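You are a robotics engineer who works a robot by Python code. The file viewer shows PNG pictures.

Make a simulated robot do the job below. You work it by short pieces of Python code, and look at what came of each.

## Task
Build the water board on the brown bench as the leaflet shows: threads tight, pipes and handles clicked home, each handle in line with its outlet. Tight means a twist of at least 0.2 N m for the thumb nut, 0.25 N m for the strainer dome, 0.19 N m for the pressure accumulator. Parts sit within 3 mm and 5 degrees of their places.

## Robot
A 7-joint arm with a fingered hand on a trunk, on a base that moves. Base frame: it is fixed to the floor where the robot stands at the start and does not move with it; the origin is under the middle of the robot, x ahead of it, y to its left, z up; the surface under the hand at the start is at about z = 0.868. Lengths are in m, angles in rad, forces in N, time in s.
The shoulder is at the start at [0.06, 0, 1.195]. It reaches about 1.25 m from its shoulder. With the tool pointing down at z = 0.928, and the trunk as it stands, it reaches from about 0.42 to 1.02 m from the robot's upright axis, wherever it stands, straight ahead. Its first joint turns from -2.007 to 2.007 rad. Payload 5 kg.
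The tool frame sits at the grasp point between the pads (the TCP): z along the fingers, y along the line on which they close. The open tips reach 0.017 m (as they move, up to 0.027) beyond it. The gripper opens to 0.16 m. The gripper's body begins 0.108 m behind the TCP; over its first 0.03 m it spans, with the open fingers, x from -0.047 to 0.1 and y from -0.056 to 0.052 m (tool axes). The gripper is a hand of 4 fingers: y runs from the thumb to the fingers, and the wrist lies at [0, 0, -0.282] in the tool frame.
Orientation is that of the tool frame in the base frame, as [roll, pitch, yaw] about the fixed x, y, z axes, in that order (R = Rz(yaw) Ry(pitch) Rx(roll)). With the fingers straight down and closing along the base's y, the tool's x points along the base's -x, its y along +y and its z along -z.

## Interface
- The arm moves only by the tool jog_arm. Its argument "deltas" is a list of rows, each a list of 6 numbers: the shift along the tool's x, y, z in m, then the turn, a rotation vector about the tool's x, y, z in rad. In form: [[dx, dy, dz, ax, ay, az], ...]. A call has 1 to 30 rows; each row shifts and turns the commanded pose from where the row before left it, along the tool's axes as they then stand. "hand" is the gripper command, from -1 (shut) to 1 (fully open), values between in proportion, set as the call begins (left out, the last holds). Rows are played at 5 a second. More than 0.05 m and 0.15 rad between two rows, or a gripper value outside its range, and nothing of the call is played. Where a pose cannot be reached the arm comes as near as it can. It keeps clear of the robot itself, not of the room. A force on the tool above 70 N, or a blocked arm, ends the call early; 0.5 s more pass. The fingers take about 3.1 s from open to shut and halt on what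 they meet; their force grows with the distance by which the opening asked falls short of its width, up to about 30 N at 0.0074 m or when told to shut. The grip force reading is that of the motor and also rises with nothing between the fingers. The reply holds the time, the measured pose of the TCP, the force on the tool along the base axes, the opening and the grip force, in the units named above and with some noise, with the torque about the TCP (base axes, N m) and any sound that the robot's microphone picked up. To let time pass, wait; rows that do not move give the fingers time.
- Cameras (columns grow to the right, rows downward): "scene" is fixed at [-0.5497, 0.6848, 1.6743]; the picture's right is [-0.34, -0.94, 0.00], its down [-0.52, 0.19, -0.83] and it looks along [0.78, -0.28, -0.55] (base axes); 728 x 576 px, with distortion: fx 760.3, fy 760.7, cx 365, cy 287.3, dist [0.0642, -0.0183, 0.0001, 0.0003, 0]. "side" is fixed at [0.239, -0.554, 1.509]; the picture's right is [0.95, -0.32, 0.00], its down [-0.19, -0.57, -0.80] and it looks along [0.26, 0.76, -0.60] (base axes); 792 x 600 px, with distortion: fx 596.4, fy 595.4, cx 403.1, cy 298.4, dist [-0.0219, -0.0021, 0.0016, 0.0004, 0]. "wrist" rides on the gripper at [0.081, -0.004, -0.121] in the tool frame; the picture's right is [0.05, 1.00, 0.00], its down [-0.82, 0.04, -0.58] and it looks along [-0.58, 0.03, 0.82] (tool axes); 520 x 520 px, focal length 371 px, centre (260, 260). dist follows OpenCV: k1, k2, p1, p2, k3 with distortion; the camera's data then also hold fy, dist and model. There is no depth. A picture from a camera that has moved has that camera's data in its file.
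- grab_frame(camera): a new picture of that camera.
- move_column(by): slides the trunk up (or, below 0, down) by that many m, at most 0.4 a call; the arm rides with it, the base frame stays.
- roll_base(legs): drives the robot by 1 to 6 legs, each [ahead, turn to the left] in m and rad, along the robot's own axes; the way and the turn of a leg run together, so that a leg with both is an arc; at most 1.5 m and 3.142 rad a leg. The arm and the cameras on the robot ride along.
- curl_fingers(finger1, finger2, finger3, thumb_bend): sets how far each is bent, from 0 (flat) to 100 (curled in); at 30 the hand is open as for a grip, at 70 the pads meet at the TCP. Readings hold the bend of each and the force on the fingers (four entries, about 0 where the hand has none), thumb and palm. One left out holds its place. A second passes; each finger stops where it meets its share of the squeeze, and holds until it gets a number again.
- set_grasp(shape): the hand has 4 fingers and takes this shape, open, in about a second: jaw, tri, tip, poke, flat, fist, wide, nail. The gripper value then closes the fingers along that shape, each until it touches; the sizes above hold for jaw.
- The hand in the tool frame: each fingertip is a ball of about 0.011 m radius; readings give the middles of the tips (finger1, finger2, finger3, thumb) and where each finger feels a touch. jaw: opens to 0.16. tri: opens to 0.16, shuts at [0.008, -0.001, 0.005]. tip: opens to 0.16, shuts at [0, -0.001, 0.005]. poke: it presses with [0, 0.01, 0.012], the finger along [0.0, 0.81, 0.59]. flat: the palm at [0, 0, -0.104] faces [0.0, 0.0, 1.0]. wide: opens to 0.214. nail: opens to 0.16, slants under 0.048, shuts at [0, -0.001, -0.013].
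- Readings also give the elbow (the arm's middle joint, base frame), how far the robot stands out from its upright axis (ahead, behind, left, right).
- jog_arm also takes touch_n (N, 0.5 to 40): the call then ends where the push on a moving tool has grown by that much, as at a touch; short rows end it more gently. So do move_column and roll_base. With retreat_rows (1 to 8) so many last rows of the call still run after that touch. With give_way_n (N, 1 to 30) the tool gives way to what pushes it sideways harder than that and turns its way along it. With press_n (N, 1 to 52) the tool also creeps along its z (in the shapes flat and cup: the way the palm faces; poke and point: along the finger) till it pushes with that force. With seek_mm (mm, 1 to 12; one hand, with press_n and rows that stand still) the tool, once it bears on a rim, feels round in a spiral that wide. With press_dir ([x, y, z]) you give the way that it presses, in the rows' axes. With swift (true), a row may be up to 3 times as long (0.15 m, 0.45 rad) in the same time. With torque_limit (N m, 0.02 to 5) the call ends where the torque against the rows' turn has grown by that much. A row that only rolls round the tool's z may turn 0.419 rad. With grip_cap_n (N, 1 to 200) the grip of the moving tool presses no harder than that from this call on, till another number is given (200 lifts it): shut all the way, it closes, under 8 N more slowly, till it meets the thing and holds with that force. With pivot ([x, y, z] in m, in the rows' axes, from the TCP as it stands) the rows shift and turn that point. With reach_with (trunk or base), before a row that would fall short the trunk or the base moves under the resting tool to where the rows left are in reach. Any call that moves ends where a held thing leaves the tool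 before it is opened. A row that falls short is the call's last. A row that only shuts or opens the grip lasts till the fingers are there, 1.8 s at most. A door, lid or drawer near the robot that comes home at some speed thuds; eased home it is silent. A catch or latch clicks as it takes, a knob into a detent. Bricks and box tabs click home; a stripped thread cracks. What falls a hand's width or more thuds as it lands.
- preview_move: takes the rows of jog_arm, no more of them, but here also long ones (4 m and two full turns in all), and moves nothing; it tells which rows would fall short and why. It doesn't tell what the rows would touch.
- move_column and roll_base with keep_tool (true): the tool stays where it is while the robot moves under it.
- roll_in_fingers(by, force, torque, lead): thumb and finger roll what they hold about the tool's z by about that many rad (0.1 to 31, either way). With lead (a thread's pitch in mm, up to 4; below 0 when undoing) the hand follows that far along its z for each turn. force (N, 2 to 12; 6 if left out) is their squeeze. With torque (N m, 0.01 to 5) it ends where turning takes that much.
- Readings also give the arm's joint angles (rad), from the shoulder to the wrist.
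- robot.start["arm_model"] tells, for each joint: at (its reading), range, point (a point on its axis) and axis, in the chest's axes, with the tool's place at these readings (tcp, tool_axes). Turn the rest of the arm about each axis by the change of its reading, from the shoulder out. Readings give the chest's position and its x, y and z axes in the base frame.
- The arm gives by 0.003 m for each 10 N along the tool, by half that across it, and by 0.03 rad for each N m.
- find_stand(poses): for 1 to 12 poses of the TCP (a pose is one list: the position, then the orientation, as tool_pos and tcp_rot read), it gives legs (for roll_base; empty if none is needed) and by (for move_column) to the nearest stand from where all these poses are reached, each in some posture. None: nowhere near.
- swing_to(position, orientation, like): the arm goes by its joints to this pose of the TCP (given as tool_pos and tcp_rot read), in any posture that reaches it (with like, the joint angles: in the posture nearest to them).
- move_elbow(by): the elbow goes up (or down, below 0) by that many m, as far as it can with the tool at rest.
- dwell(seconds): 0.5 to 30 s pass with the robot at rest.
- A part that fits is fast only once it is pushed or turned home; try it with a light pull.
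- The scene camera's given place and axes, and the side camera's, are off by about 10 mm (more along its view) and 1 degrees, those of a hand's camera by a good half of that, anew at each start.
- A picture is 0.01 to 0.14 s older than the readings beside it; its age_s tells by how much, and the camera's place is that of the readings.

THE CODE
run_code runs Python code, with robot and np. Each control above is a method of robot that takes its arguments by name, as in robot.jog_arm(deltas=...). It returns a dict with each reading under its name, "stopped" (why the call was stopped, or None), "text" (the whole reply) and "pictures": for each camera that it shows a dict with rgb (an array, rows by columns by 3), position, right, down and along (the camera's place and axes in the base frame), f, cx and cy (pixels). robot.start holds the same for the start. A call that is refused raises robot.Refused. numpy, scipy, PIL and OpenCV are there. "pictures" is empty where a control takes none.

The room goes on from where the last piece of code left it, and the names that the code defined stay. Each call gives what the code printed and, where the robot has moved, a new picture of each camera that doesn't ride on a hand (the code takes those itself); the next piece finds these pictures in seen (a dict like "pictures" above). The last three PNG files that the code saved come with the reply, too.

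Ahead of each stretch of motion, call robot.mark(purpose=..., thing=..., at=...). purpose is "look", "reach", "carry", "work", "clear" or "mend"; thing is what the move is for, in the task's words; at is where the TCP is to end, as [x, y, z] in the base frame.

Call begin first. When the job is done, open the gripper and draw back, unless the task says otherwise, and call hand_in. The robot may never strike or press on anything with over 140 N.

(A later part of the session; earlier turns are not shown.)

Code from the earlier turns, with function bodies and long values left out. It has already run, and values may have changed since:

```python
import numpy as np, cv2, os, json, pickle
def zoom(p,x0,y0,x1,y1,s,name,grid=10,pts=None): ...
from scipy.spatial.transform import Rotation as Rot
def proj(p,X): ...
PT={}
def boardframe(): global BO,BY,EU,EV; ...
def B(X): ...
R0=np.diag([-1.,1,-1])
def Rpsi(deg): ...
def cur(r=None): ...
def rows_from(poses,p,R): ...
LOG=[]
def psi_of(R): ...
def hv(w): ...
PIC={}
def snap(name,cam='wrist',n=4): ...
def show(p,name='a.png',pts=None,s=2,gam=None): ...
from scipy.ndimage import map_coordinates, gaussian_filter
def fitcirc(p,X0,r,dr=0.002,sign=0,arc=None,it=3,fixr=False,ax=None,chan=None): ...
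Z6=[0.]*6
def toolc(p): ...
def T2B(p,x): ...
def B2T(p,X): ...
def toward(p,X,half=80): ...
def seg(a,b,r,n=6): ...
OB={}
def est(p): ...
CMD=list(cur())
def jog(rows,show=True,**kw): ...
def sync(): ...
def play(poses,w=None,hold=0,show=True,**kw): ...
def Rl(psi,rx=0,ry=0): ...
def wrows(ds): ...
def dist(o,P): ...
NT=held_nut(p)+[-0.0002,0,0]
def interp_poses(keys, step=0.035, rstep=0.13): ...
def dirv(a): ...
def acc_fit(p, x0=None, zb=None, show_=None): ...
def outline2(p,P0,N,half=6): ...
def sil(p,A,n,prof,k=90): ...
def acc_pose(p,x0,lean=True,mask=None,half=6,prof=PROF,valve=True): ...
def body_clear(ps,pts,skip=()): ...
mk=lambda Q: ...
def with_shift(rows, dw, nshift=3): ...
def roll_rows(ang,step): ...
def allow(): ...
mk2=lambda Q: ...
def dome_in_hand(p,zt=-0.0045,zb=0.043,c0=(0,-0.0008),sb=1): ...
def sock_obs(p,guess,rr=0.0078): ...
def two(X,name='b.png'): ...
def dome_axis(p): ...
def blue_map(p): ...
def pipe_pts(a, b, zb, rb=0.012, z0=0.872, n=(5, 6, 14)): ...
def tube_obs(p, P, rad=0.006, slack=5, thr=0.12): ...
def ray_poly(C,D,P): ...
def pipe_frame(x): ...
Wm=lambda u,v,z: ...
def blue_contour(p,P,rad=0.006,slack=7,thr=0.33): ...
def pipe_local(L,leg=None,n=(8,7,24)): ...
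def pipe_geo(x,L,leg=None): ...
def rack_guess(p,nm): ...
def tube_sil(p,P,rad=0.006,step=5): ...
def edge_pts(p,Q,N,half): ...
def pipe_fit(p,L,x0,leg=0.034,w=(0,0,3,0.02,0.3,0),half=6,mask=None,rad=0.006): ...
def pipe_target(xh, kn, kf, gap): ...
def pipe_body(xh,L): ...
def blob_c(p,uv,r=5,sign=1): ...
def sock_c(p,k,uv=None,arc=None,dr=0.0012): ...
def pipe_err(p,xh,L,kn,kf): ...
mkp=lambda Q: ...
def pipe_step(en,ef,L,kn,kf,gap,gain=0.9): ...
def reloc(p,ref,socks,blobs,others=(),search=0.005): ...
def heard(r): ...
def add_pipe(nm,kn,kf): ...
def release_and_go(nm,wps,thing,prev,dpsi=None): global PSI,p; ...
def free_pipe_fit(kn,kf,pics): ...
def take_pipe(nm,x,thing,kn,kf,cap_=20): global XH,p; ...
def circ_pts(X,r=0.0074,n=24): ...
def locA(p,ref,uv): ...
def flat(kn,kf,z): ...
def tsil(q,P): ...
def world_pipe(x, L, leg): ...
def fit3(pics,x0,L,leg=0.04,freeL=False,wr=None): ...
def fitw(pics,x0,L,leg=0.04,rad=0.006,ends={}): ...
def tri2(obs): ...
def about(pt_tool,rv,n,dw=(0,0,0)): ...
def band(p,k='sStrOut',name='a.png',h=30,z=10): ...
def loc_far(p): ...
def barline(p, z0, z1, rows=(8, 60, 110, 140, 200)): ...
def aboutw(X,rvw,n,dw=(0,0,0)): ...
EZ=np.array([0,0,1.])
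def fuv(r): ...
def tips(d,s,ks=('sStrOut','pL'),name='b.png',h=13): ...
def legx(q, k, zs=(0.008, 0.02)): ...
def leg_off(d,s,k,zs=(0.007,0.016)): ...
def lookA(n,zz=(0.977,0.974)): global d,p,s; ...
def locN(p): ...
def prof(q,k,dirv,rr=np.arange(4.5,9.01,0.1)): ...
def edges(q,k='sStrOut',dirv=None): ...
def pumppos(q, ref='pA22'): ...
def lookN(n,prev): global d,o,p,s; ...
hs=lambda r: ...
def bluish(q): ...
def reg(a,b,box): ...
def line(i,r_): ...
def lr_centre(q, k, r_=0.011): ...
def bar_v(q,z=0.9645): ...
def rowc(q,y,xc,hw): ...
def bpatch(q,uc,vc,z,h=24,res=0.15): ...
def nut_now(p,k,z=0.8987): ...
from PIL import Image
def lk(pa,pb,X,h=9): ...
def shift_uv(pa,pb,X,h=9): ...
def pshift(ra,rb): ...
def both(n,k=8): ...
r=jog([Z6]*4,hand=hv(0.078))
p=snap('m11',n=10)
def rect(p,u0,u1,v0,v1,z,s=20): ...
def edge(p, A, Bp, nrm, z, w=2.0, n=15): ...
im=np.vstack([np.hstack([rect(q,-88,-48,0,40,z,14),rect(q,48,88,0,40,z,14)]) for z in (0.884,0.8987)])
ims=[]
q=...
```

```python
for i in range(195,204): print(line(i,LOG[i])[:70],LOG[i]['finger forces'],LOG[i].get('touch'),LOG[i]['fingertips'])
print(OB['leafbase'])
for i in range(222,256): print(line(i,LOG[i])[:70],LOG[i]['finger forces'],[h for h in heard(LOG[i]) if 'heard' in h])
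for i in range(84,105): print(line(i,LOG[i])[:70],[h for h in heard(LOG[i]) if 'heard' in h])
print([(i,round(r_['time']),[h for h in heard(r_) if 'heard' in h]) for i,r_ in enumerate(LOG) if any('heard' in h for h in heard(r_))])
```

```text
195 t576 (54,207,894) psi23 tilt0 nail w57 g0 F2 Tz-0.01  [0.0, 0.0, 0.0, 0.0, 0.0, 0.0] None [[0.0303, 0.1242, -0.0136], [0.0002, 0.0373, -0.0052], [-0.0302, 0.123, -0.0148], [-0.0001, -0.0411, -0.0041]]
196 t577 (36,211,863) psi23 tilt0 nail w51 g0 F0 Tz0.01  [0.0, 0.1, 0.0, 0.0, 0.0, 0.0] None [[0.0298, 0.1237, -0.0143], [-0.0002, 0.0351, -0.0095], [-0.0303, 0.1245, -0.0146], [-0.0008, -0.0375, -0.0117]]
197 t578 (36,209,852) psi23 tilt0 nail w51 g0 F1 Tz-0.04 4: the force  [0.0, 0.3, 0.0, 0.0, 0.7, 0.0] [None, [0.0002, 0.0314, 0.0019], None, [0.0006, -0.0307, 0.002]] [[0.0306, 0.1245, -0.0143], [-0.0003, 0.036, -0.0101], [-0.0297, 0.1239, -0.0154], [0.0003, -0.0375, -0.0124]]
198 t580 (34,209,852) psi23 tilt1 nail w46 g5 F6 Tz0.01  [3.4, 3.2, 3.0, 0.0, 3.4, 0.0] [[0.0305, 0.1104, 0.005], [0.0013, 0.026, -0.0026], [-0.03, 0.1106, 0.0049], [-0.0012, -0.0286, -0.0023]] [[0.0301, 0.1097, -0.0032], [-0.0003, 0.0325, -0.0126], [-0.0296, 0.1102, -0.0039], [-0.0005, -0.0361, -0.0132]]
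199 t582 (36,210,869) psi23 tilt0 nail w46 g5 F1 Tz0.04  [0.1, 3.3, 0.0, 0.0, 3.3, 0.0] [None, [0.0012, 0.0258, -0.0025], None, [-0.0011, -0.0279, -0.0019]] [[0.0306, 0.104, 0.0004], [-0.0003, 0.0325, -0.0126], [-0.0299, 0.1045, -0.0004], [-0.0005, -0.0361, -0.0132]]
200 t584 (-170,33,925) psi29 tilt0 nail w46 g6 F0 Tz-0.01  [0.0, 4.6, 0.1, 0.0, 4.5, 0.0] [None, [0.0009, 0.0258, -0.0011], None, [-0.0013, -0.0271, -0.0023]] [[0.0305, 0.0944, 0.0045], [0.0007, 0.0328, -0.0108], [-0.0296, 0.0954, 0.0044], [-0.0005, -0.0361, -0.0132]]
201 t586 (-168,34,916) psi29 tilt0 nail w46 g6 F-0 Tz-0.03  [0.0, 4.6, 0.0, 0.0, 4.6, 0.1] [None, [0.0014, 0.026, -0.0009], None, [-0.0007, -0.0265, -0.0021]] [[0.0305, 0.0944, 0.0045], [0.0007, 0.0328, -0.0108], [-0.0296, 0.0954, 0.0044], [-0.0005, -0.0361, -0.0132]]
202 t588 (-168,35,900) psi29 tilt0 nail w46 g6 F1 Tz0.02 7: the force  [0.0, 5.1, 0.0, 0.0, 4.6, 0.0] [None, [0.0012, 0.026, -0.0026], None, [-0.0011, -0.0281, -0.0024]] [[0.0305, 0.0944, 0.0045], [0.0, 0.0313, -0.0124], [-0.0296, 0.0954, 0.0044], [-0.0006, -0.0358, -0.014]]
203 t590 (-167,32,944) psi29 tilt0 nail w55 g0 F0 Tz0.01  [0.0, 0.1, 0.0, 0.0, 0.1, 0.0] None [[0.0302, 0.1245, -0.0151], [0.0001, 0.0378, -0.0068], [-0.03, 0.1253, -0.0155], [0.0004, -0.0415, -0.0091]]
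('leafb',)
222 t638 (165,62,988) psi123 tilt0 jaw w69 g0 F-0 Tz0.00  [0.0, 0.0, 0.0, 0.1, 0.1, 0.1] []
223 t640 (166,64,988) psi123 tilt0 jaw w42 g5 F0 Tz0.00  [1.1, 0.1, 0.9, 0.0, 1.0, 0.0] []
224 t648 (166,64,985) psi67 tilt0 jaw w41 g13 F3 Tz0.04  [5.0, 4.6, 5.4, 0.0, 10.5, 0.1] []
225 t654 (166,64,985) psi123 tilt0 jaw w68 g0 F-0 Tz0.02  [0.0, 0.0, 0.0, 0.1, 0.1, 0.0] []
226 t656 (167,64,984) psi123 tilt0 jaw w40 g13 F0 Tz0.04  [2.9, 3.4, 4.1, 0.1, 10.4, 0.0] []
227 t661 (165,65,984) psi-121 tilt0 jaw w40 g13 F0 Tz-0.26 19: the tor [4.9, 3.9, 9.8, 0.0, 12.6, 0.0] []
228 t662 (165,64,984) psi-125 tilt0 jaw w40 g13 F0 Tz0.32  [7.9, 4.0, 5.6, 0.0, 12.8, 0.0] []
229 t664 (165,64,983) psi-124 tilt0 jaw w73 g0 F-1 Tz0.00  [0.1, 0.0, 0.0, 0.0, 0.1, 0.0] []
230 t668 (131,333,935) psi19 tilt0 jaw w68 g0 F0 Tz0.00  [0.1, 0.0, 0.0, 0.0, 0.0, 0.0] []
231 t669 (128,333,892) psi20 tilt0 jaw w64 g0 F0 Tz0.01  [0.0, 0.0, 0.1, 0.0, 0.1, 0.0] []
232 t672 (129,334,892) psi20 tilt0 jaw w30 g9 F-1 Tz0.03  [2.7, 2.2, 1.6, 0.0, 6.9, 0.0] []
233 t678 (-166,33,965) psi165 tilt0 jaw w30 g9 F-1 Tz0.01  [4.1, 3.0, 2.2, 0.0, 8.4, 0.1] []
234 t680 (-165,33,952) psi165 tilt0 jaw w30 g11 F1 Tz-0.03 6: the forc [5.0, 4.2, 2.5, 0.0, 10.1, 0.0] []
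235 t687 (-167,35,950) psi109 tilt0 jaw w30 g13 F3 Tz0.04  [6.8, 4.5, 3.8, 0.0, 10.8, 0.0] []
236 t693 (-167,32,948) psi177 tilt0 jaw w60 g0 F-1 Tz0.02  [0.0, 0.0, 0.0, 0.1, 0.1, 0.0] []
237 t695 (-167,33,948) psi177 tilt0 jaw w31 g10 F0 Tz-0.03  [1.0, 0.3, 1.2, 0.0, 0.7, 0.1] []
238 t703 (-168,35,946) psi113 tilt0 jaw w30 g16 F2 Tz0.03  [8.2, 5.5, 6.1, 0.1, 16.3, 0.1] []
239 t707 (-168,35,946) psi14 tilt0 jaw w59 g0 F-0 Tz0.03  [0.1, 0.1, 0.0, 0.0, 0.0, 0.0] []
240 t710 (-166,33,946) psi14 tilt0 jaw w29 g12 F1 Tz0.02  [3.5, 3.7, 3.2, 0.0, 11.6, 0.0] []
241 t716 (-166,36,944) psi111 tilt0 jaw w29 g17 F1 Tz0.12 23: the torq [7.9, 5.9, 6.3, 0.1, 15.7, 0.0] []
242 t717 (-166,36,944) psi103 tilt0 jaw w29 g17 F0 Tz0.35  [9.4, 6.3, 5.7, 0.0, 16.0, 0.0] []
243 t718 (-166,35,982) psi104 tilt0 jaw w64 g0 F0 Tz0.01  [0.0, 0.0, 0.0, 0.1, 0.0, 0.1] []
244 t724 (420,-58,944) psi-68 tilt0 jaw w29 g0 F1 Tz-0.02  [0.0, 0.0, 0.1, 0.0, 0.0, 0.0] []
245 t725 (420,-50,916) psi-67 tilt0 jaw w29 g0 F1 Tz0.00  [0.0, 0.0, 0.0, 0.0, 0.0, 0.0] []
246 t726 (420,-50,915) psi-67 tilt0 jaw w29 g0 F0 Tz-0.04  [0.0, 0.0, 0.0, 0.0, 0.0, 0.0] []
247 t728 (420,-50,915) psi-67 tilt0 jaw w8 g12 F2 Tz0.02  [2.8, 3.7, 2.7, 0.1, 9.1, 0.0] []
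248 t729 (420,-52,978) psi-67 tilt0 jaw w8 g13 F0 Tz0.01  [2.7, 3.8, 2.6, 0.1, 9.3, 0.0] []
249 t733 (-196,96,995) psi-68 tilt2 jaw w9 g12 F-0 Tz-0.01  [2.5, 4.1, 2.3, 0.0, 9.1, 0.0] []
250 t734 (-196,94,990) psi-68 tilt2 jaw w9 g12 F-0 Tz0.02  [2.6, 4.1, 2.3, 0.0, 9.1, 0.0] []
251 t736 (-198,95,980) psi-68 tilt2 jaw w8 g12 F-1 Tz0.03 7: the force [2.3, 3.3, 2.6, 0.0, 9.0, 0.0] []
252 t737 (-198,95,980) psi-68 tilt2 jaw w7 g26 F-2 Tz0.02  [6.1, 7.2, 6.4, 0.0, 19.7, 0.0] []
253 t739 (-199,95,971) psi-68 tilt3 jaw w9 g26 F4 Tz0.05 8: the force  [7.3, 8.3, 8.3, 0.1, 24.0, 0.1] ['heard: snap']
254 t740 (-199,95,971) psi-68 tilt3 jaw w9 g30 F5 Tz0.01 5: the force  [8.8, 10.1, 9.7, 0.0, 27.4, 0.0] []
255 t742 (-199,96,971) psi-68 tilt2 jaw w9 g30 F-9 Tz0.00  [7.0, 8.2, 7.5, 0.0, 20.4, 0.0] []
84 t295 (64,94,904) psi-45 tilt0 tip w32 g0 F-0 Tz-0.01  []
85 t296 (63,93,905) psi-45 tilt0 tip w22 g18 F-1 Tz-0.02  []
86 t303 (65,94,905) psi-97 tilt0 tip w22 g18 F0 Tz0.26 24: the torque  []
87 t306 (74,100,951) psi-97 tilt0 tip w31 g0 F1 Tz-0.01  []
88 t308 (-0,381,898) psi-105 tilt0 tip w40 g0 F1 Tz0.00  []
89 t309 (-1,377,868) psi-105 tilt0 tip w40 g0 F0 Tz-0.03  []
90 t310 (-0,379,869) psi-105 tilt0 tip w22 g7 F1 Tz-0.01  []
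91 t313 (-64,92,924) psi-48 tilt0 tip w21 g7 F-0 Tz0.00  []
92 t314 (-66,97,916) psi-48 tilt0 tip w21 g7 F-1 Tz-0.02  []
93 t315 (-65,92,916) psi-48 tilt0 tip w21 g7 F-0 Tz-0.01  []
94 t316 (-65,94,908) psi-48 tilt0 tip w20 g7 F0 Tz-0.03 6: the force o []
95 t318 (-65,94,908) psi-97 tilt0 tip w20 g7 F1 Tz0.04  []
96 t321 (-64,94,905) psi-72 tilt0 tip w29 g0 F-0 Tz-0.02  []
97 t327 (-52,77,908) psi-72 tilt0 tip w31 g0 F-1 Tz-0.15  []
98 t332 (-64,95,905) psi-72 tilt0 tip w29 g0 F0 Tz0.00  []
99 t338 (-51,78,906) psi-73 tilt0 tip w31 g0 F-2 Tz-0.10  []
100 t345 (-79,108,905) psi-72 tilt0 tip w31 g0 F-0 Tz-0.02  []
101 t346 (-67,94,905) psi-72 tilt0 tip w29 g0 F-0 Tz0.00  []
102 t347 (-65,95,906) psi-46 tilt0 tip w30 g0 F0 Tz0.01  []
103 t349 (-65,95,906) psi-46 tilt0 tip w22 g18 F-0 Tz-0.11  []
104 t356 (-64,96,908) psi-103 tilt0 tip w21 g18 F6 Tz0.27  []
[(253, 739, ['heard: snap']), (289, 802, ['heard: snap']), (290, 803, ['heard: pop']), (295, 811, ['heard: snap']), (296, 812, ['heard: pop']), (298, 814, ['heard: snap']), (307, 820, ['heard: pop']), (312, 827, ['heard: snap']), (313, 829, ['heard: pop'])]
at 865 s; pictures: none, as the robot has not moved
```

```python
def vmodel(w,third,flat=True):
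    S=[]; h=w*1000/2
    for x in (-30,0,30):
        if x==third and flat: S+=seg((x,36,-100),(x,100,-60),13,5)+seg((x,100,-60),(x,125,-14),12.5,6); S+=seg((x,36,-100),(x,125,-14),12.5,10); continue
        a_,b_,c_,d_=(x,36,-100),(x,h*0.5+49,-52),(x,h+28-h*0.12,-13-h*0.04),(x,h+11,6)
        S+=seg(a_,b_,13,5)+seg(b_,c_,13.5,5)+seg(c_,d_,11.3,4)
    a_,b_,c_,d_=(0,-38,-100),(0,-h*0.5-53,-53),(0,-h-25+h*0.08,-19),(0,-h-13,4)
    S+=seg(a_,b_,16,5)+seg(b_,c_,15.5,5)+seg(c_,d_,14,4)
    for x in (-25,25):
        for y in (-30,30): S+=seg((x,y,-128),(x,y,-160),28,2)
    S+=seg((0,0,-180),(0,0,-330),48)+seg((-58,0,-125),(-58,0,-160),16,2)+seg((50,0,-135),(90,-5,-138),22,3)
    return np.array(S)
def vclear(t,R,S,skip=()):
    P=t+(S[:,:3]/1000)@R.T; Pb=np.c_[(P-BO)@EU,(P-BO)@EV,P[:,2]]*1000
    ds=[]
    for n,o in OB.items():
        if n in skip: continue
        d=dist(o,Pb)-S[:,3]; j=d.argmin(); ds.append((round(float(d[j]),1),n,tuple(S[j,:3].round().astype(int).tolist())))
    return min(ds)
def vpose(k,al,rx,third,w=0.16,d=0.0175,z=0.896):
    # al: board angle (deg from +u) of the side of the nut on which the two tips stand
    a=al+23.3; R=Rl(a-90,rx); c=np.r_[PT[k][:2]+d*dirv(a)[:2],z]
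    return c-R@np.array([-third/2000,w/2+0.011,0.006]),R
for k,als in (('stNR',range(-110,111,15)),('stNL',range(70,291,15))):
  for third in (-30,30):
    for flat in (True,False):
      for rx in (15,28):
        S=vmodel(0.16,third,flat)
        print(k,third,'flat' if flat else 'same',rx,' '.join('%d:%.0f%s'%(al,c[0],'' if c[0]>7 else '('+c[1]+')') for al in als for c in [vclear(*vpose(k,al,rx,third),S,(k,'plate'))]))
```

```text
stNR -30 flat 15 -110:12 -95:-0(sAccIn) -80:-13(pipeA) -65:7 -50:6(acc) -35:-5(acc) -20:-4(acc) -5:8 10:4(motor) 25:-5(stFR) 40:-7(motor) 55:-10(motor) 70:-11(motor) 85:-24(motor) 100:-35(motor)
stNR -30 flat 28 -110:15 -95:-2(sAccIn) -80:-5(sAccIn) -65:-0(accp1) -50:1(accp1) -35:-7(acc) -20:-5(acc) -5:8 10:3(motor) 25:-10(stFR) 40:-14(stFR) 55:-14(motor) 70:-14(motor) 85:-27(motor) 100:-37(motor)
stNR -30 same 15 -110:-7(pR) -95:6(pR) -80:-13(pipeA) -65:10 -50:16 -35:16 -20:11 -5:10 10:4(motor) 25:-3(motor) 40:-7(motor) 55:-10(motor) 70:-8(motor) 85:-8(head) 100:-20(accv)
stNR -30 same 28 -110:-7(pR) -95:6(pR) -80:3(pipeA) -65:8 -50:17 -35:6(acc) -20:2(acc) -5:7 10:3(motor) 25:-5(motor) 40:-11(motor) 55:-14(motor) 70:-14(motor) 85:-11(motor) 100:-19(motor)
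stNR 30 flat 15 -110:-6(acc) -95:-2(acc) -80:12 -65:-15(pipeA) -50:-6(stFR) -35:-6(stFR) -20:-1(motor) -5:-16(motor) 10:-29(motor) 25:-38(motor) 40:-38(motor) 55:-26(motor) 70:-24(head) 85:-35(head) 100:-24(head)
stNR 30 flat 28 -110:-7(acc) -95:-4(acc) -80:10 -65:1(pipeA) -50:-12(stFR) -35:-14(stFR) -20:-3(stFR) -5:-15(motor) 10:-29(motor) 25:-38(motor) 40:-36(motor) 55:-27(motor) 70:-23(head) 85:-36(head) 100:-25(head)
stNR 30 same 15 -110:12 -95:11 -80:1(stFR) -65:-15(pipeA) -50:2(stFR) -35:4(motor) -20:-8(motor) -5:-18(motor) 10:-26(motor) 25:-30(motor) 40:-24(motor) 55:-19(head) 70:-23(head) 85:-13(pLp) 100:-20(pR)
stNR 30 same 28 -110:2(acc) -95:9 -80:1(stFR) -65:-3(stFR) -50:-1(stFR) -35:4(stFR) -20:-6(motor) -5:-18(motor) 10:-26(motor) 25:-31(motor) 40:-29(motor) 55:-18(head) 70:-27(head) 85:-21(head) 100:-21(pR)
stNL -30 flat 15 70:14 85:17 100:4(collar) 115:-9(collar) 130:-9(collar) 145:-0(pipeA) 160:-6(pL) 175:-8(pipeA) 190:-13(pipeA) 205:-11(pipeA) 220:-13(pipeA) 235:-16(pipeA) 250:-16(pipeA) 265:-29(head) 280:-32(head)
stNL -30 flat 28 70:13 85:17 100:2(str) 115:-11(str) 130:-10(str) 145:-8(pipeA) 160:-10(pL) 175:-14(leg2A) 190:-13(pipeA) 205:-16(pipeA) 220:-16(head) 235:-11(pipeA) 250:-16(head) 265:-29(head) 280:-32(head)
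stNL -30 same 15 70:-1(stFL) 85:5(stFL) 100:12 115:6(pipeA) 130:2(pipeA) 145:-0(pipeA) 160:-6(pL) 175:-7(pL) 190:-4(pipeA) 205:-8(pipeA) 220:-13(pipeA) 235:-15(pipeA) 250:-22(pL) 265:-19(pL) 280:-16(head)
stNL -30 same 28 70:-2(stFL) 85:5(stFL) 100:9 115:1(pipeA) 130:-5(pipeA) 145:-8(pipeA) 160:-10(pL) 175:-14(leg2A) 190:-14(pipeA) 205:-15(pipeA) 220:-16(head) 235:-13(pL) 250:-20(pL) 265:-19(pL) 280:-24(head)
stNL 30 flat 15 70:-5(pipeA) 85:-12(pipeA) 100:-16(pipeA) 115:-16(pipeA) 130:-16(pipeA) 145:-13(leg2A) 160:-9(pL) 175:-19(head) 190:-31(head) 205:-28(head) 220:-25(motor) 235:-38(motor) 250:-40(motor) 265:-32(motor) 280:-20(motor)
stNL 30 flat 28 70:0(pipeA) 85:-11(pipeA) 100:-17(pipeA) 115:-12(pipeA) 130:-10(pipeA) 145:-12(pipeA) 160:-10(pL) 175:-18(head) 190:-31(head) 205:-29(head) 220:-23(motor) 235:-35(motor) 250:-37(motor) 265:-34(motor) 280:-23(motor)
stNL 30 same 15 70:-5(pipeA) 85:-12(pipeA) 100:-15(pipeA) 115:-15(pipeA) 130:-21(pL) 145:-19(pL) 160:-12(head) 175:-21(head) 190:-20(head) 205:-21(motor) 220:-30(motor) 235:-27(motor) 250:-20(motor) 265:-10(motor) 280:-6(head)
stNL 30 same 28 70:0(pipeA) 85:-12(pipeA) 100:-17(pipeA) 115:-12(pL) 130:-20(pL) 145:-20(pL) 160:-12(head) 175:-20(head) 190:-28(head) 205:-19(motor) 220:-31(motor) 235:-30(motor) 250:-25(motor) 265:-16(head) 280:-10(motor)
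at 865 s; pictures: none, as the robot has not moved
```

```python
S=vmodel(0.16,-30,False)
for al in range(85,191,15):
    t_,R_=vpose('stNL',al,15,-30); print(al,np.round(B(t_)),vclear(t_,R_,S,('stNL','plate')),[np.round(B(t_+R_@np.array([x,0.091,0.006]))) for x in (0.03,0,-0.03)])
print(R0)
```

```text
85 [  4.  31. 925.] (4.6, 'stFL', (-30, 91, 6)) [array([-85.,   9., 896.]), array([-82.,  38., 896.]), array([-80.,  68., 896.])]
100 [ -1.  49. 925.] (11.5, 'pipeA', (30, 89, -52)) [array([-81.,   4., 896.]), array([-86.,  34., 896.]), array([-91.,  63., 896.])]
115 [-10.  65. 925.] (5.6, 'pipeA', (30, 89, -52)) [array([-76.,   1., 896.]), array([-88.,  28., 896.]), array([-101.,   55.,  896.])]
130 [-23.  78. 925.] (1.6, 'pipeA', (30, 89, -52)) [array([-70.,  -1., 896.]), array([-89.,  22., 896.]), array([-108.,   45.,  896.])]
145 [-39.  87. 925.] (-0.4, 'pipeA', (30, 89, -52)) [array([-64.,  -1., 896.]), array([-88.,  16., 896.]), array([-113.,   34.,  896.])]
160 [-57.  92. 925.] (-6.0, 'pL', (30, 96, -25)) [array([-58.,   0., 896.]), array([-86.,  11., 896.]), array([-114.,   21.,  896.])]
175 [-75.  92. 925.] (-6.7, 'pL', (30, 96, -25)) [array([-53.,   3., 896.]), array([-83.,   6., 896.]), array([-112.,    9.,  896.])]
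190 [-93.  87. 925.] (-4.0, 'pipeA', (-30, 89, -52)) [array([-48.,   7., 896.]), array([-78.,   2., 896.]), array([-107.,   -3.,  896.])]
[[-1.  0.  0.]
 [ 0.  1.  0.]
 [ 0.  0. -1.]]
at 865 s; pictures: none, as the robot has not moved
```

```python
def vpose(k,al,rx,third,w=0.16,d=0.0175,z=0.896):
    a=al-66.7; R=Rl(a-90,rx); c=np.r_[PT[k][:2]+d*dirv(a)[:2],z]
    return c-R@np.array([-third/2000,w/2+0.011,0.006]),R
for k,als in (('stNR',range(-90,121,15)),('stNL',range(75,241,15))):
  for third in (-30,30):
    for flat,rx in ((True,10),(True,20),(False,10),(False,20)):
        S=vmodel(0.16,third,flat)
        print(k,third,'flat' if flat else 'same',rx,' '.join('%d:%.0f%s'%(al,c[0],'' if c[0]>7 else '('+c[1]+')') for al in als for c in [vclear(*vpose(k,al,rx,third),S,(k,'plate'))]))
```

```text
stNR -30 flat 10 -90:-23(head) -75:-13(head) -60:-12(pR) -45:-9(pR) -30:3(pR) -15:11 0:-3(sAccIn) 15:-14(pipeA) 30:11 45:2(acc) 60:-6(acc) 75:-1(acc) 90:9 105:2(motor) 120:-4(motor)
stNR -30 flat 20 -90:-23(head) -75:-11(head) -60:-13(pR) -45:-5(pR) -30:6(pR) -15:10 0:-5(sAccIn) 15:-14(pipeA) 30:4(accp1) 45:0(acc) 60:-7(acc) 75:-1(acc) 90:9 105:1(motor) 120:-9(stFR)
stNR -30 same 10 -90:-24(head) -75:-15(head) -60:-15(pR) -45:-22(pR) -30:-15(pR) -15:-3(pR) 0:10 15:-14(pipeA) 30:12 45:15 60:16 75:11 90:9 105:2(motor) 120:-4(motor)
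stNR -30 same 20 -90:-24(head) -75:-15(head) -60:-17(pR) -45:-20(pR) -30:-15(pR) -15:-3(pR) 0:10 15:-14(pipeA) 30:11 45:17 60:10 75:7(acc) 90:9 105:1(motor) 120:-5(motor)
stNR 30 flat 10 -90:-3(pR) -75:-5(pR) -60:-1(pR) -45:6(pR) -30:-1(acc) -15:-6(acc) 0:3(acc) 15:0(pipeA) 30:-3(pipeA) 45:-2(stFR) 60:-2(stFR) 75:-6(motor) 90:-20(motor) 105:-31(motor) 120:-37(motor)
stNR 30 flat 20 -90:-8(pR) -75:-8(pR) -60:-2(pR) -45:5(accp1) -30:-2(acc) -15:-7(acc) 0:1(acc) 15:4(pipeA) 30:-5(pipeA) 45:-9(stFR) 60:-9(stFR) 75:-6(motor) 90:-20(motor) 105:-33(motor) 120:-39(motor)
stNR 30 same 10 -90:-3(pR) -75:-5(pR) -60:-1(pR) -45:6(pR) -30:11 -15:17 0:7 15:-0(stFR) 30:-3(pipeA) 45:6(stFR) 60:-1(motor) 75:-12(motor) 90:-21(motor) 105:-27(motor) 120:-28(motor)
stNR 30 same 20 -90:-8(pR) -75:-8(pR) -60:-2(pR) -45:7(pR) -30:7(acc) -15:10 0:7 15:-0(stFR) 30:-5(pipeA) 45:3(stFR) 60:0(motor) 75:-11(motor) 90:-21(motor) 105:-28(motor) 120:-31(motor)
stNL -30 flat 10 75:-31(motor) 90:-20(motor) 105:-6(motor) 120:-2(stFL) 135:-2(stFL) 150:3(stFL) 165:17 180:15 195:0(collar) 210:-10(collar) 225:-5(collar) 240:-2(pL)
stNL -30 flat 20 75:-32(motor) 90:-20(motor) 105:-5(motor) 120:-9(stFL) 135:-9(stFL) 150:1(stFL) 165:17 180:15 195:-2(str) 210:-11(collar) 225:-6(str) 240:-3(pL)
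stNL -30 same 10 75:-27(motor) 90:-21(motor) 105:-12(motor) 120:-0(motor) 135:6(stFL) 150:-1(stFL) 165:0(stFL) 180:8 195:10 210:6(pipeA) 225:3(pipeA) 240:-2(pL)
stNL -30 same 20 75:-28(motor) 90:-21(motor) 105:-11(motor) 120:1(motor) 135:3(stFL) 150:-2(stFL) 165:0(stFL) 180:8 195:9 210:3(pipeA) 225:-1(pipeA) 240:-3(pL)
stNL 30 flat 10 75:2(motor) 90:9 105:10 120:-4(collar) 135:-10(collar) 150:-2(collar) 165:-9(pipeA) 180:-14(pipeA) 195:-16(pipeA) 210:-14(pipeA) 225:-15(leg2A) 240:-11(pL)
stNL 30 flat 20 75:1(motor) 90:9 105:11 120:-4(str) 135:-11(collar) 150:-4(str) 165:-6(pipeA) 180:-14(pipeA) 195:-17(pipeA) 210:-15(pipeA) 225:-17(pipeA) 240:-13(pL)
stNL 30 same 10 75:2(motor) 90:9 105:8 120:7(collar) 135:8 150:-1(pipeA) 165:-9(pipeA) 180:-13(pipeA) 195:-14(pipeA) 210:-16(pL) 225:-22(pL) 240:-14(pL)
stNL 30 same 20 75:1(motor) 90:9 105:8 120:5(collar) 135:9 150:5(pipeA) 165:-6(pipeA) 180:-14(pipeA) 195:-15(pipeA) 210:-16(pL) 225:-21(pL) 240:-16(pL)
at 865 s; pictures: none, as the robot has not moved
```

```python
def vpath(ps,S,skip=(),m=4):
    p0=[cur()]+ps; out=[]
    for (a,A),(b_,B_) in zip(p0[:-1],p0[1:]):
        for t_ in (0.5,1): out.append(vclear(a*(1-t_)+b_*t_,A@Rot.from_rotvec(Rot.from_matrix(A.T@B_).as_rotvec()*t_).as_matrix(),S,skip))
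    c_=min(out); print('clearance',c_)
    if c_[0]<m: raise RuntimeError('too close')
    return ps
SV=vmodel(0.16,-30,False); SW=vmodel(0.16,30,False)
for rx in (12,16,20,24):
    print(rx,' '.join('%d:%.0f%s'%(al,c[0],'('+c[1]+')') for al in range(20,106,8) for c in [vclear(*vpose('stNR',al,rx,-30,d=0.0185),SV,('stNR','plate'))]))
    print(rx,' '.join('%d:%.0f%s'%(al,c[0],'('+c[1]+')') for al in range(76,161,8) for c in [vclear(*vpose('stNL',al,rx,30,d=0.0185),SW,('stNL','plate'))]))
sync(); t,R=cur()
hov=vpose('stNR',30,17,-30,d=0.025,z=0.896+0.022)
keys=[(t,R),(t+[0,0,0.06],Rpsi(20)),(Wm(-5,25,1.025),Rl(-50,8)),(hov[0]+[0,0,0.05],hov[1]),hov]
ps=interp_poses(keys); print(len(ps),B(hov[0]))
print([vclear(a,A,SV)[:2] for a,A in ps])
print(robot.preview_move(deltas=rows_from(ps[:30],t,R))['text'][:400])
```

```text
12 20:-2(pipeA) 28:11(sAccIn) 36:14(sAccIn) 44:17(board) 52:17(board) 60:15(acc) 68:11(acc) 76:10(acc) 84:10(acc) 92:8(motor) 100:4(motor)
12 76:2(motor) 84:6(motor) 92:10(motor) 100:11(collar) 108:7(collar) 116:6(collar) 124:6(collar) 132:9(collar) 140:7(pipeA) 148:2(pipeA) 156:-3(pipeA)
16 20:-2(pipeA) 28:10(sAccIn) 36:14(sAccIn) 44:17(board) 52:16(stFR) 60:13(acc) 68:10(acc) 76:8(acc) 84:9(acc) 92:8(motor) 100:4(motor)
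16 76:2(motor) 84:6(motor) 92:10(motor) 100:11(collar) 108:7(collar) 116:5(collar) 124:5(collar) 132:8(collar) 140:10(pipeA) 148:4(pipeA) 156:-1(pipeA)
20 20:-3(pipeA) 28:10(sAccIn) 36:14(sAccIn) 44:17(board) 52:14(acc) 60:9(acc) 68:6(acc) 76:6(acc) 84:8(acc) 92:8(motor) 100:3(motor)
20 76:2(motor) 84:6(motor) 92:10(motor) 100:11(collar) 108:7(collar) 116:4(collar) 124:4(collar) 132:6(collar) 140:11(collar) 148:7(pipeA) 156:0(pipeA)
24 20:-2(pipeA) 28:9(sAccIn) 36:14(sAccIn) 44:16(acc) 52:10(acc) 60:6(acc) 68:4(acc) 76:4(acc) 84:7(acc) 92:8(motor) 100:3(motor)
24 76:1(motor) 84:6(motor) 92:10(motor) 100:11(collar) 108:6(collar) 116:3(collar) 124:2(dome) 132:3(dome) 140:7(dome) 148:9(pipeA) 156:2(pipeA)
24 [ 21.1422 -20.7566 950.3437]
[(24.1, 'dome'), (31.5, 'acc'), (36.1, 'acc'), (44.5, 'dome'), (51.0, 'dome'), (58.2, 'dome'), (64.7, 'pipeC'), (63.3, 'motorend'), (61.1, 'motorend'), (59.9, 'motor'), (56.8, 'motor'), (54.2, 'motor'), (51.8, 'motor'), (48.1, 'motor'), (46.3, 'motor'), (43.1, 'motor'), (41.0, 'motor'), (33.7, 'acc'), (23.6, 'acc'), (19.9, 'acc'), (22.4, 'acc'), (23.6, 'acc'), (18.4, 'sAccIn'), (11.6, 'sAccIn')]
every row is in reach
fingertips at the last pose, as now bent (base frame): [[0.515, 0.165, 0.924], [0.497, 0.141, 0.924], [0.479, 0.117, 0.925], [0.42, 0.199, 0.956]]
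at 865 s; pictures: scene, side
```

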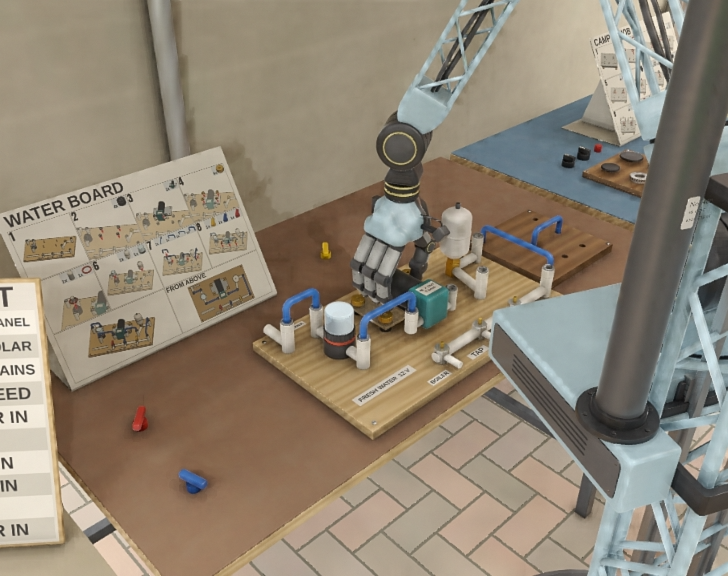

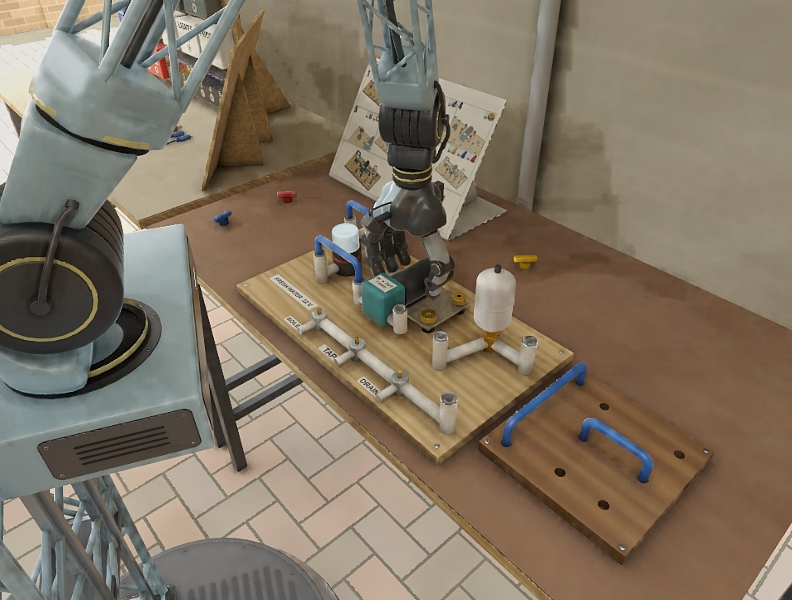

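```python
hov=vpose('stNR',29,14,-30,d=0.024,z=0.896+0.022)
keys=[(t,R),(t+[0,0,0.06],Rpsi(15)),(Wm(-5,25,1.015),Rl(-50,7)),(hov[0]+[0,0,0.05],hov[1]),hov]
ps=vpath(interp_poses(keys,rstep=0.14),SV,m=6)
robot.mark(purpose='mend',thing='thumb nut (near right), slackened to recentre the pump',at=[float(v) for v in vpose('stNR',29,14,-30)[0]])
r=play(ps,0.16,hold=1)
p=snap('m12'); show(p,'a.png'); print(r['fingertips'])
def vnow(p,k,third):
    X0=np.r_[PT[k][:2],0.8987]; a=toward(p,X0,0)[0]
    Xh,rr,res,E=fitcirc(p,X0,0.0035,dr=0.002,it=4)
    Xr,r2,res2,E2=fitcirc(p,Xh,0.0128,dr=0.002,chan=(-0.3,-1,1.2),it=4,arc=(a+120,a+240),fixr=True)
    u=proj(p,Xh); zoom(p,u[0]-60,u[1]-60,u[0]+60,u[1]+60,7,'b.png',pts=np.r_[E,E2])
    tp=np.array(p['tips']); ii=(0,1) if third<0 else (1,2)
    for i in ii:
        c=T2B(p,tp[i]); d=B(c)-B(Xh); print('finger',i+1,'angle %.0f dist %.1f z %.4f'%(np.degrees(np.arctan2(d[1],d[0]))%360,np.hypot(*d[:2]),c[2]))
    print('hole',np.round(B(Xh),1),round(rr*1000,1),'rim',np.round(B(Xr),1)); return Xh
Xh=vnow(p,'stNR',-30)
```

```text
clearance (11.4, 'sAccIn', (-30, 98, -16))
t 870.7 p [0.4599 0.1706 0.9395] psi -128.2 z [-0.1843  0.1386 -0.9731] F [1.2, 0.8, 0.0] T [0.0, 0.0, -0.02] w 0.1594 g 0.0 stop: None
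   extra {"joints allow a turn about the tool's z of": [3.142, -5.061]}
   meas-cmd [ 3.8 -4.4 -6.3] [-0.0117 -0.003   0.0088]
   err mm [ 3.8 -4.4 -6.3] rows 23
[[0.0297, 0.0903, 0.0058], [-0.0005, 0.0912, 0.0057], [-0.0295, 0.0912, 0.0063], [0.0001, -0.0934, 0.0039]]
finger 1 angle 51 dist 32.2 z 0.9124
finger 2 angle 359 dist 35.5 z 0.9124
hole [ 66.7  23.2 898.7] 3.3 rim [ 66.5  23.1 898.7]
at 871 s; pictures: scene, side, a.png, b.png
```

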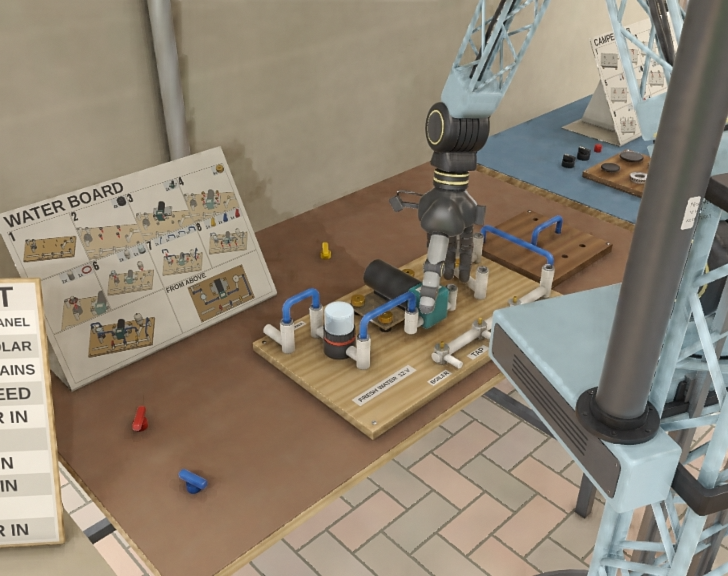

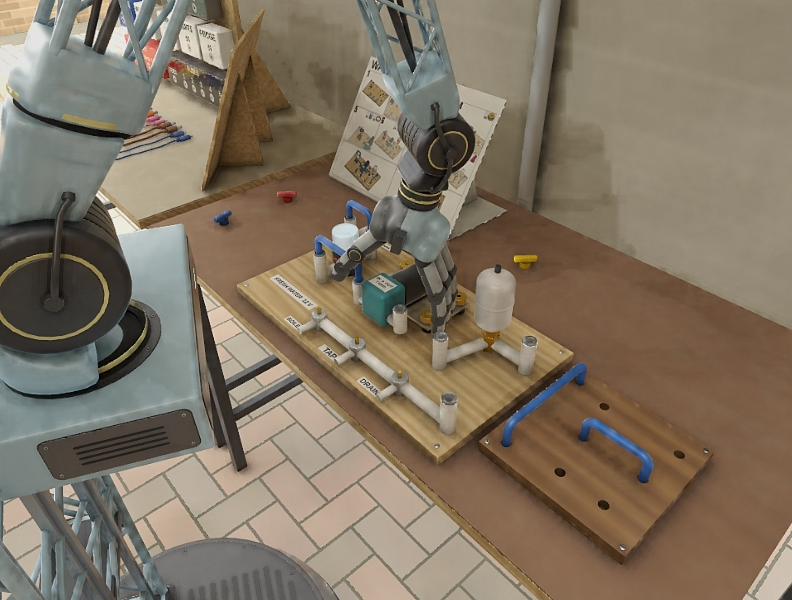

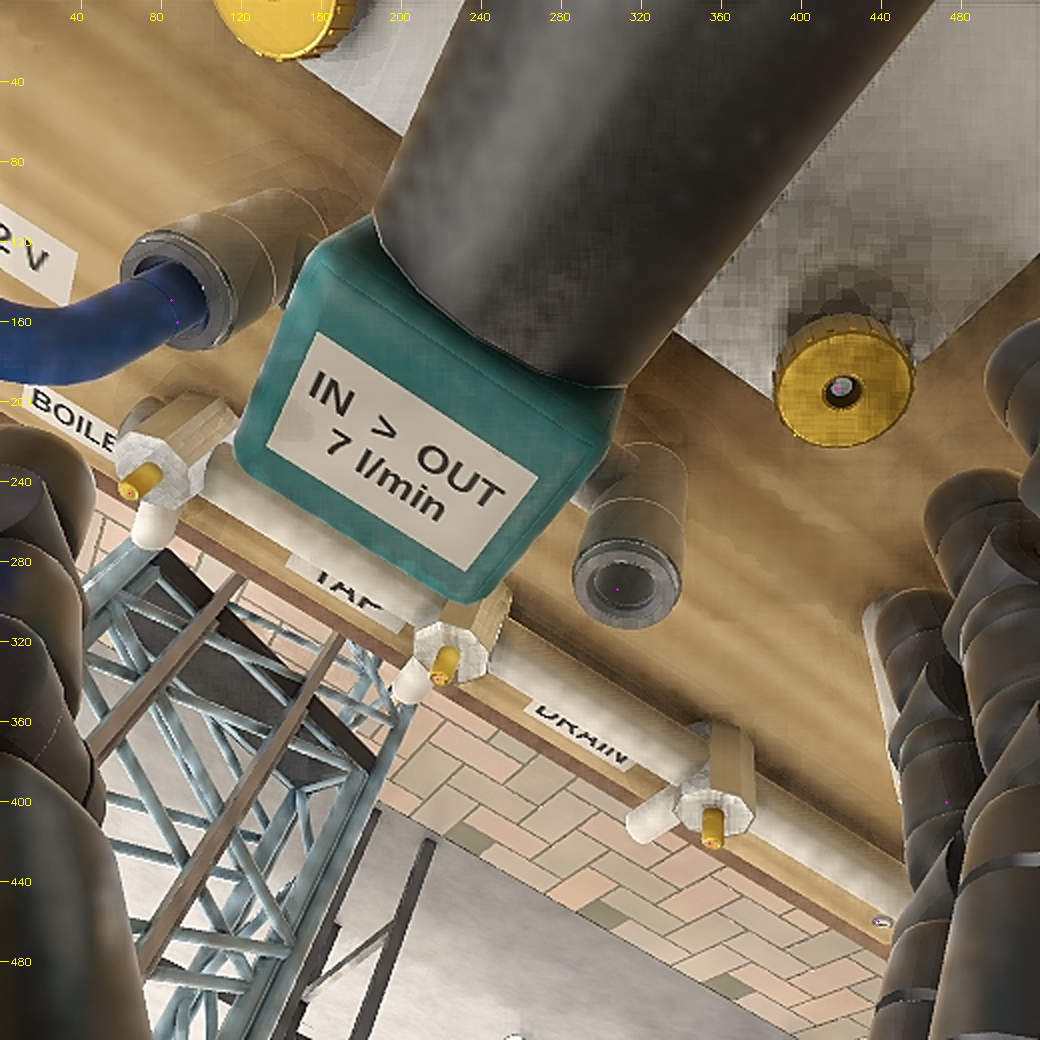

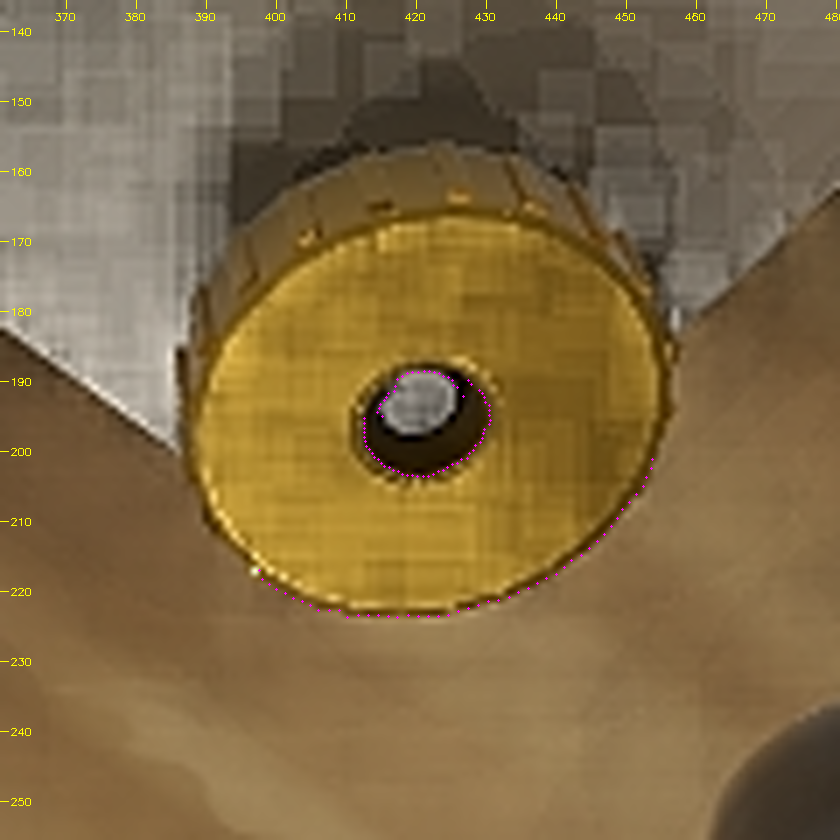

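```python
def vdelta(p,Xh,third,d,z):
    tp=np.array([[0.03,0.091,0.006],[0,0.091,0.006],[-0.03,0.091,0.006]]); ii=(0,1) if third<0 else (1,2)
    c=T2B(p,tp[list(ii)].mean(0)); R_=toolc(p)[1]; y=np.r_[R_[:2,1],0]; y/=np.linalg.norm(y)
    return np.r_[(Xh+d*y)[:2],z]-c, y
def vread(r,k):
    t_,R_=cur(r); F=np.array(r.get('mean force',r['wrist_force'])); Fi=np.array(r['wrist_force']); y=np.r_[R_[:2,1],0]; y/=np.linalg.norm(y); x=np.cross(EZ,y)
    out='al %.0f Frad %.1f Ftan %.1f Fz %.1f'%(psi_of(R_)+156.7,F@y,F@x,F[2])
    tc=[(i,np.array(c)) for i,c in enumerate(r.get('touch') or []) if c is not None]
    Xn=NT.get(k)
    if Xn is not None: out+=' twist %.3f'%((np.array(r['ft_torque'])-np.cross(R_@Xn,Fi))[2])
    print(out,r['finger forces'][:3],[(i+1,np.round(c*1000,1).tolist()) for i,c in tc],[h for h in heard(r) if 'heard' in h])
NT={}
sync()
dl,y=vdelta(p,Xh,-30,0.0215,0.8962); print(np.round(dl*1000,1))
r=jog(wrows([np.r_[dl[:2]*0.5,dl[2]*0.3],np.r_[dl[:2]*0.3,dl[2]*0.4],np.r_[dl[:2]*0.2,dl[2]*0.3]])+[Z6],touch_n=4)
p=snap('m13'); Xh=vnow(p,'stNR',-30); show(p,'a.png'); vread(r,'stNR')
```

```text
[ -5.6   7.3 -15.9]
t 871.8 p [0.4546 0.1779 0.9241] psi -128.1 z [-0.1853  0.1372 -0.9731] F [0.2, -0.7, 0.0] T [-0.01, -0.01, -0.03] w 0.1594 g 0.1 stop: None
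   extra {"joints allow a turn about the tool's z of": [3.142, -5.061]}
   meas-cmd [0.3 0.  0.5] [-0.     -0.0017 -0.0027]
finger 1 angle 66 dist 25.1 z 0.8972
finger 2 angle 353 dist 25.6 z 0.8972
hole [ 66.8  23.4 898.7] 3.5 rim [ 66.8  23.3 898.7]
al 29 Frad 0.6 Ftan -0.4 Fz 0.0 [0.0, 0.1, 0.0] [] []
at 872 s; pictures: scene, side, b.png, a.png
```

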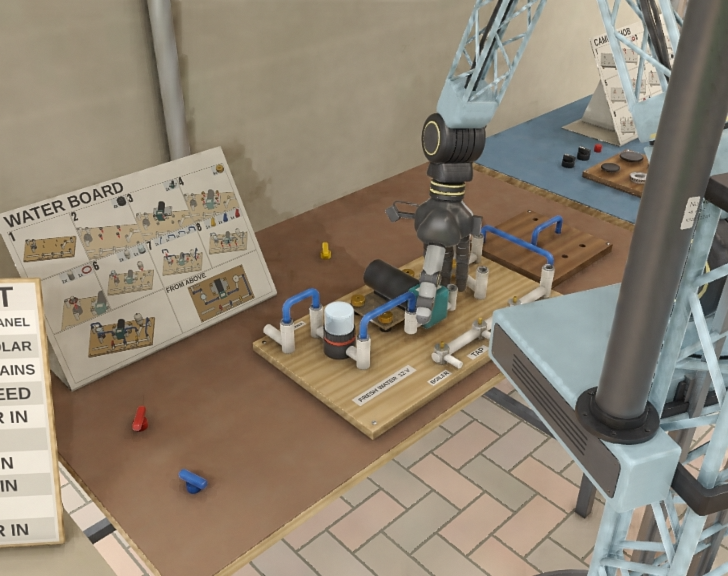

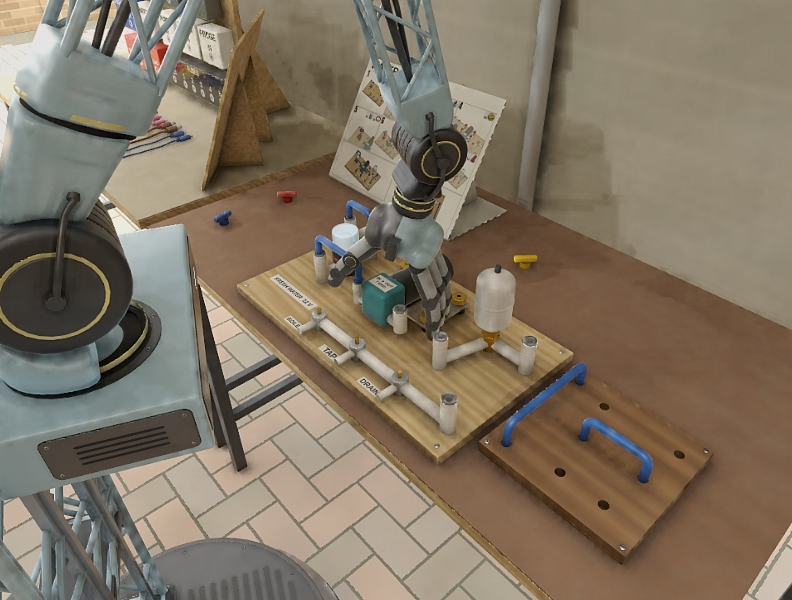

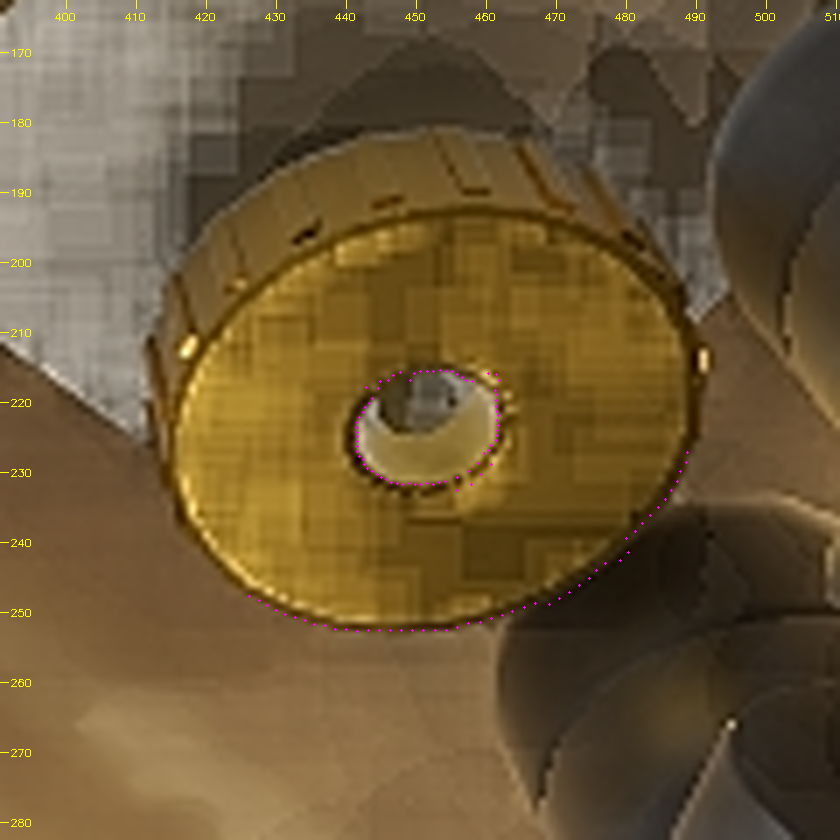

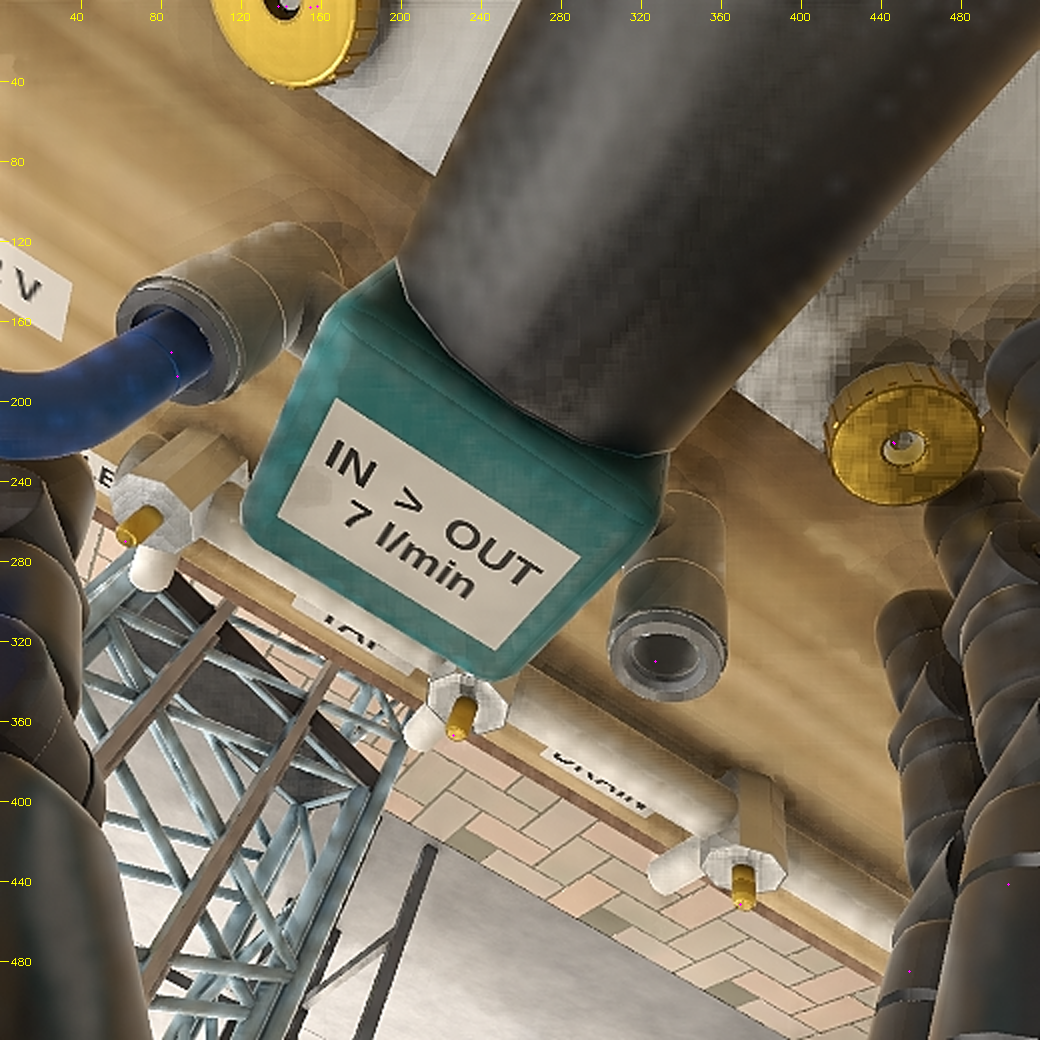

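```python
NT['stNR']=B2T(p,Xh); PV=CMD[0]+CMD[1]@NT['stNR']; print(NT,PV)
y=np.r_[CMD[1][:2,1],0]; y/=np.linalg.norm(y)
r=jog(wrows([-y*0.003-EZ*0.001,-y*0.003,-y*0.003,-y*0.002])+[Z6]*2,touch_n=26); vread(r,'stNR')
p=snap('m14'); Xh=vnow(p,'stNR',-30); NT['stNR']=B2T(p,Xh); vread(r,'stNR')
```

```text
{'stNR': array([0.0144, 0.0706, 0.0089])} [0.5156 0.1481 0.8987]
t 873.5 p [0.4486 0.1833 0.9238] psi -128.5 z [-0.1813  0.1377 -0.9737] F [4.5, -3.9, -1.2] T [-0.11, -0.07, -0.12] w 0.1593 g 0.2 stop: None
   extra {'mean force': [3.48, -3.43, -0.39], 'touch': [[0.0245, 0.0861, 0.0059], [0.0073, 0.087, 0.0052], None, None], "joints allow a turn about the tool's z of": [3.142, -5.061]}
   meas-cmd [ 2.9 -1.4  1.1] [-0.003   0.0016  0.0055]
al 28 Frad 4.9 Ftan -0.5 Fz -0.4 twist -0.018 [3.2, 3.4, 0.0] [(1, [24.5, 86.1, 5.9]), (2, [7.3, 87.0, 5.2])] []
finger 1 angle 76 dist 20.6 z 0.8968
finger 2 angle 344 dist 20.9 z 0.8976
hole [ 68.   23.  898.7] 3.5 rim [ 67.7  22.9 898.7]
al 28 Frad 4.9 Ftan -0.5 Fz -0.4 twist -0.012 [3.2, 3.4, 0.0] [(1, [24.5, 86.1, 5.9]), (2, [7.3, 87.0, 5.2])] []
at 874 s; pictures: scene, side, b.png
```

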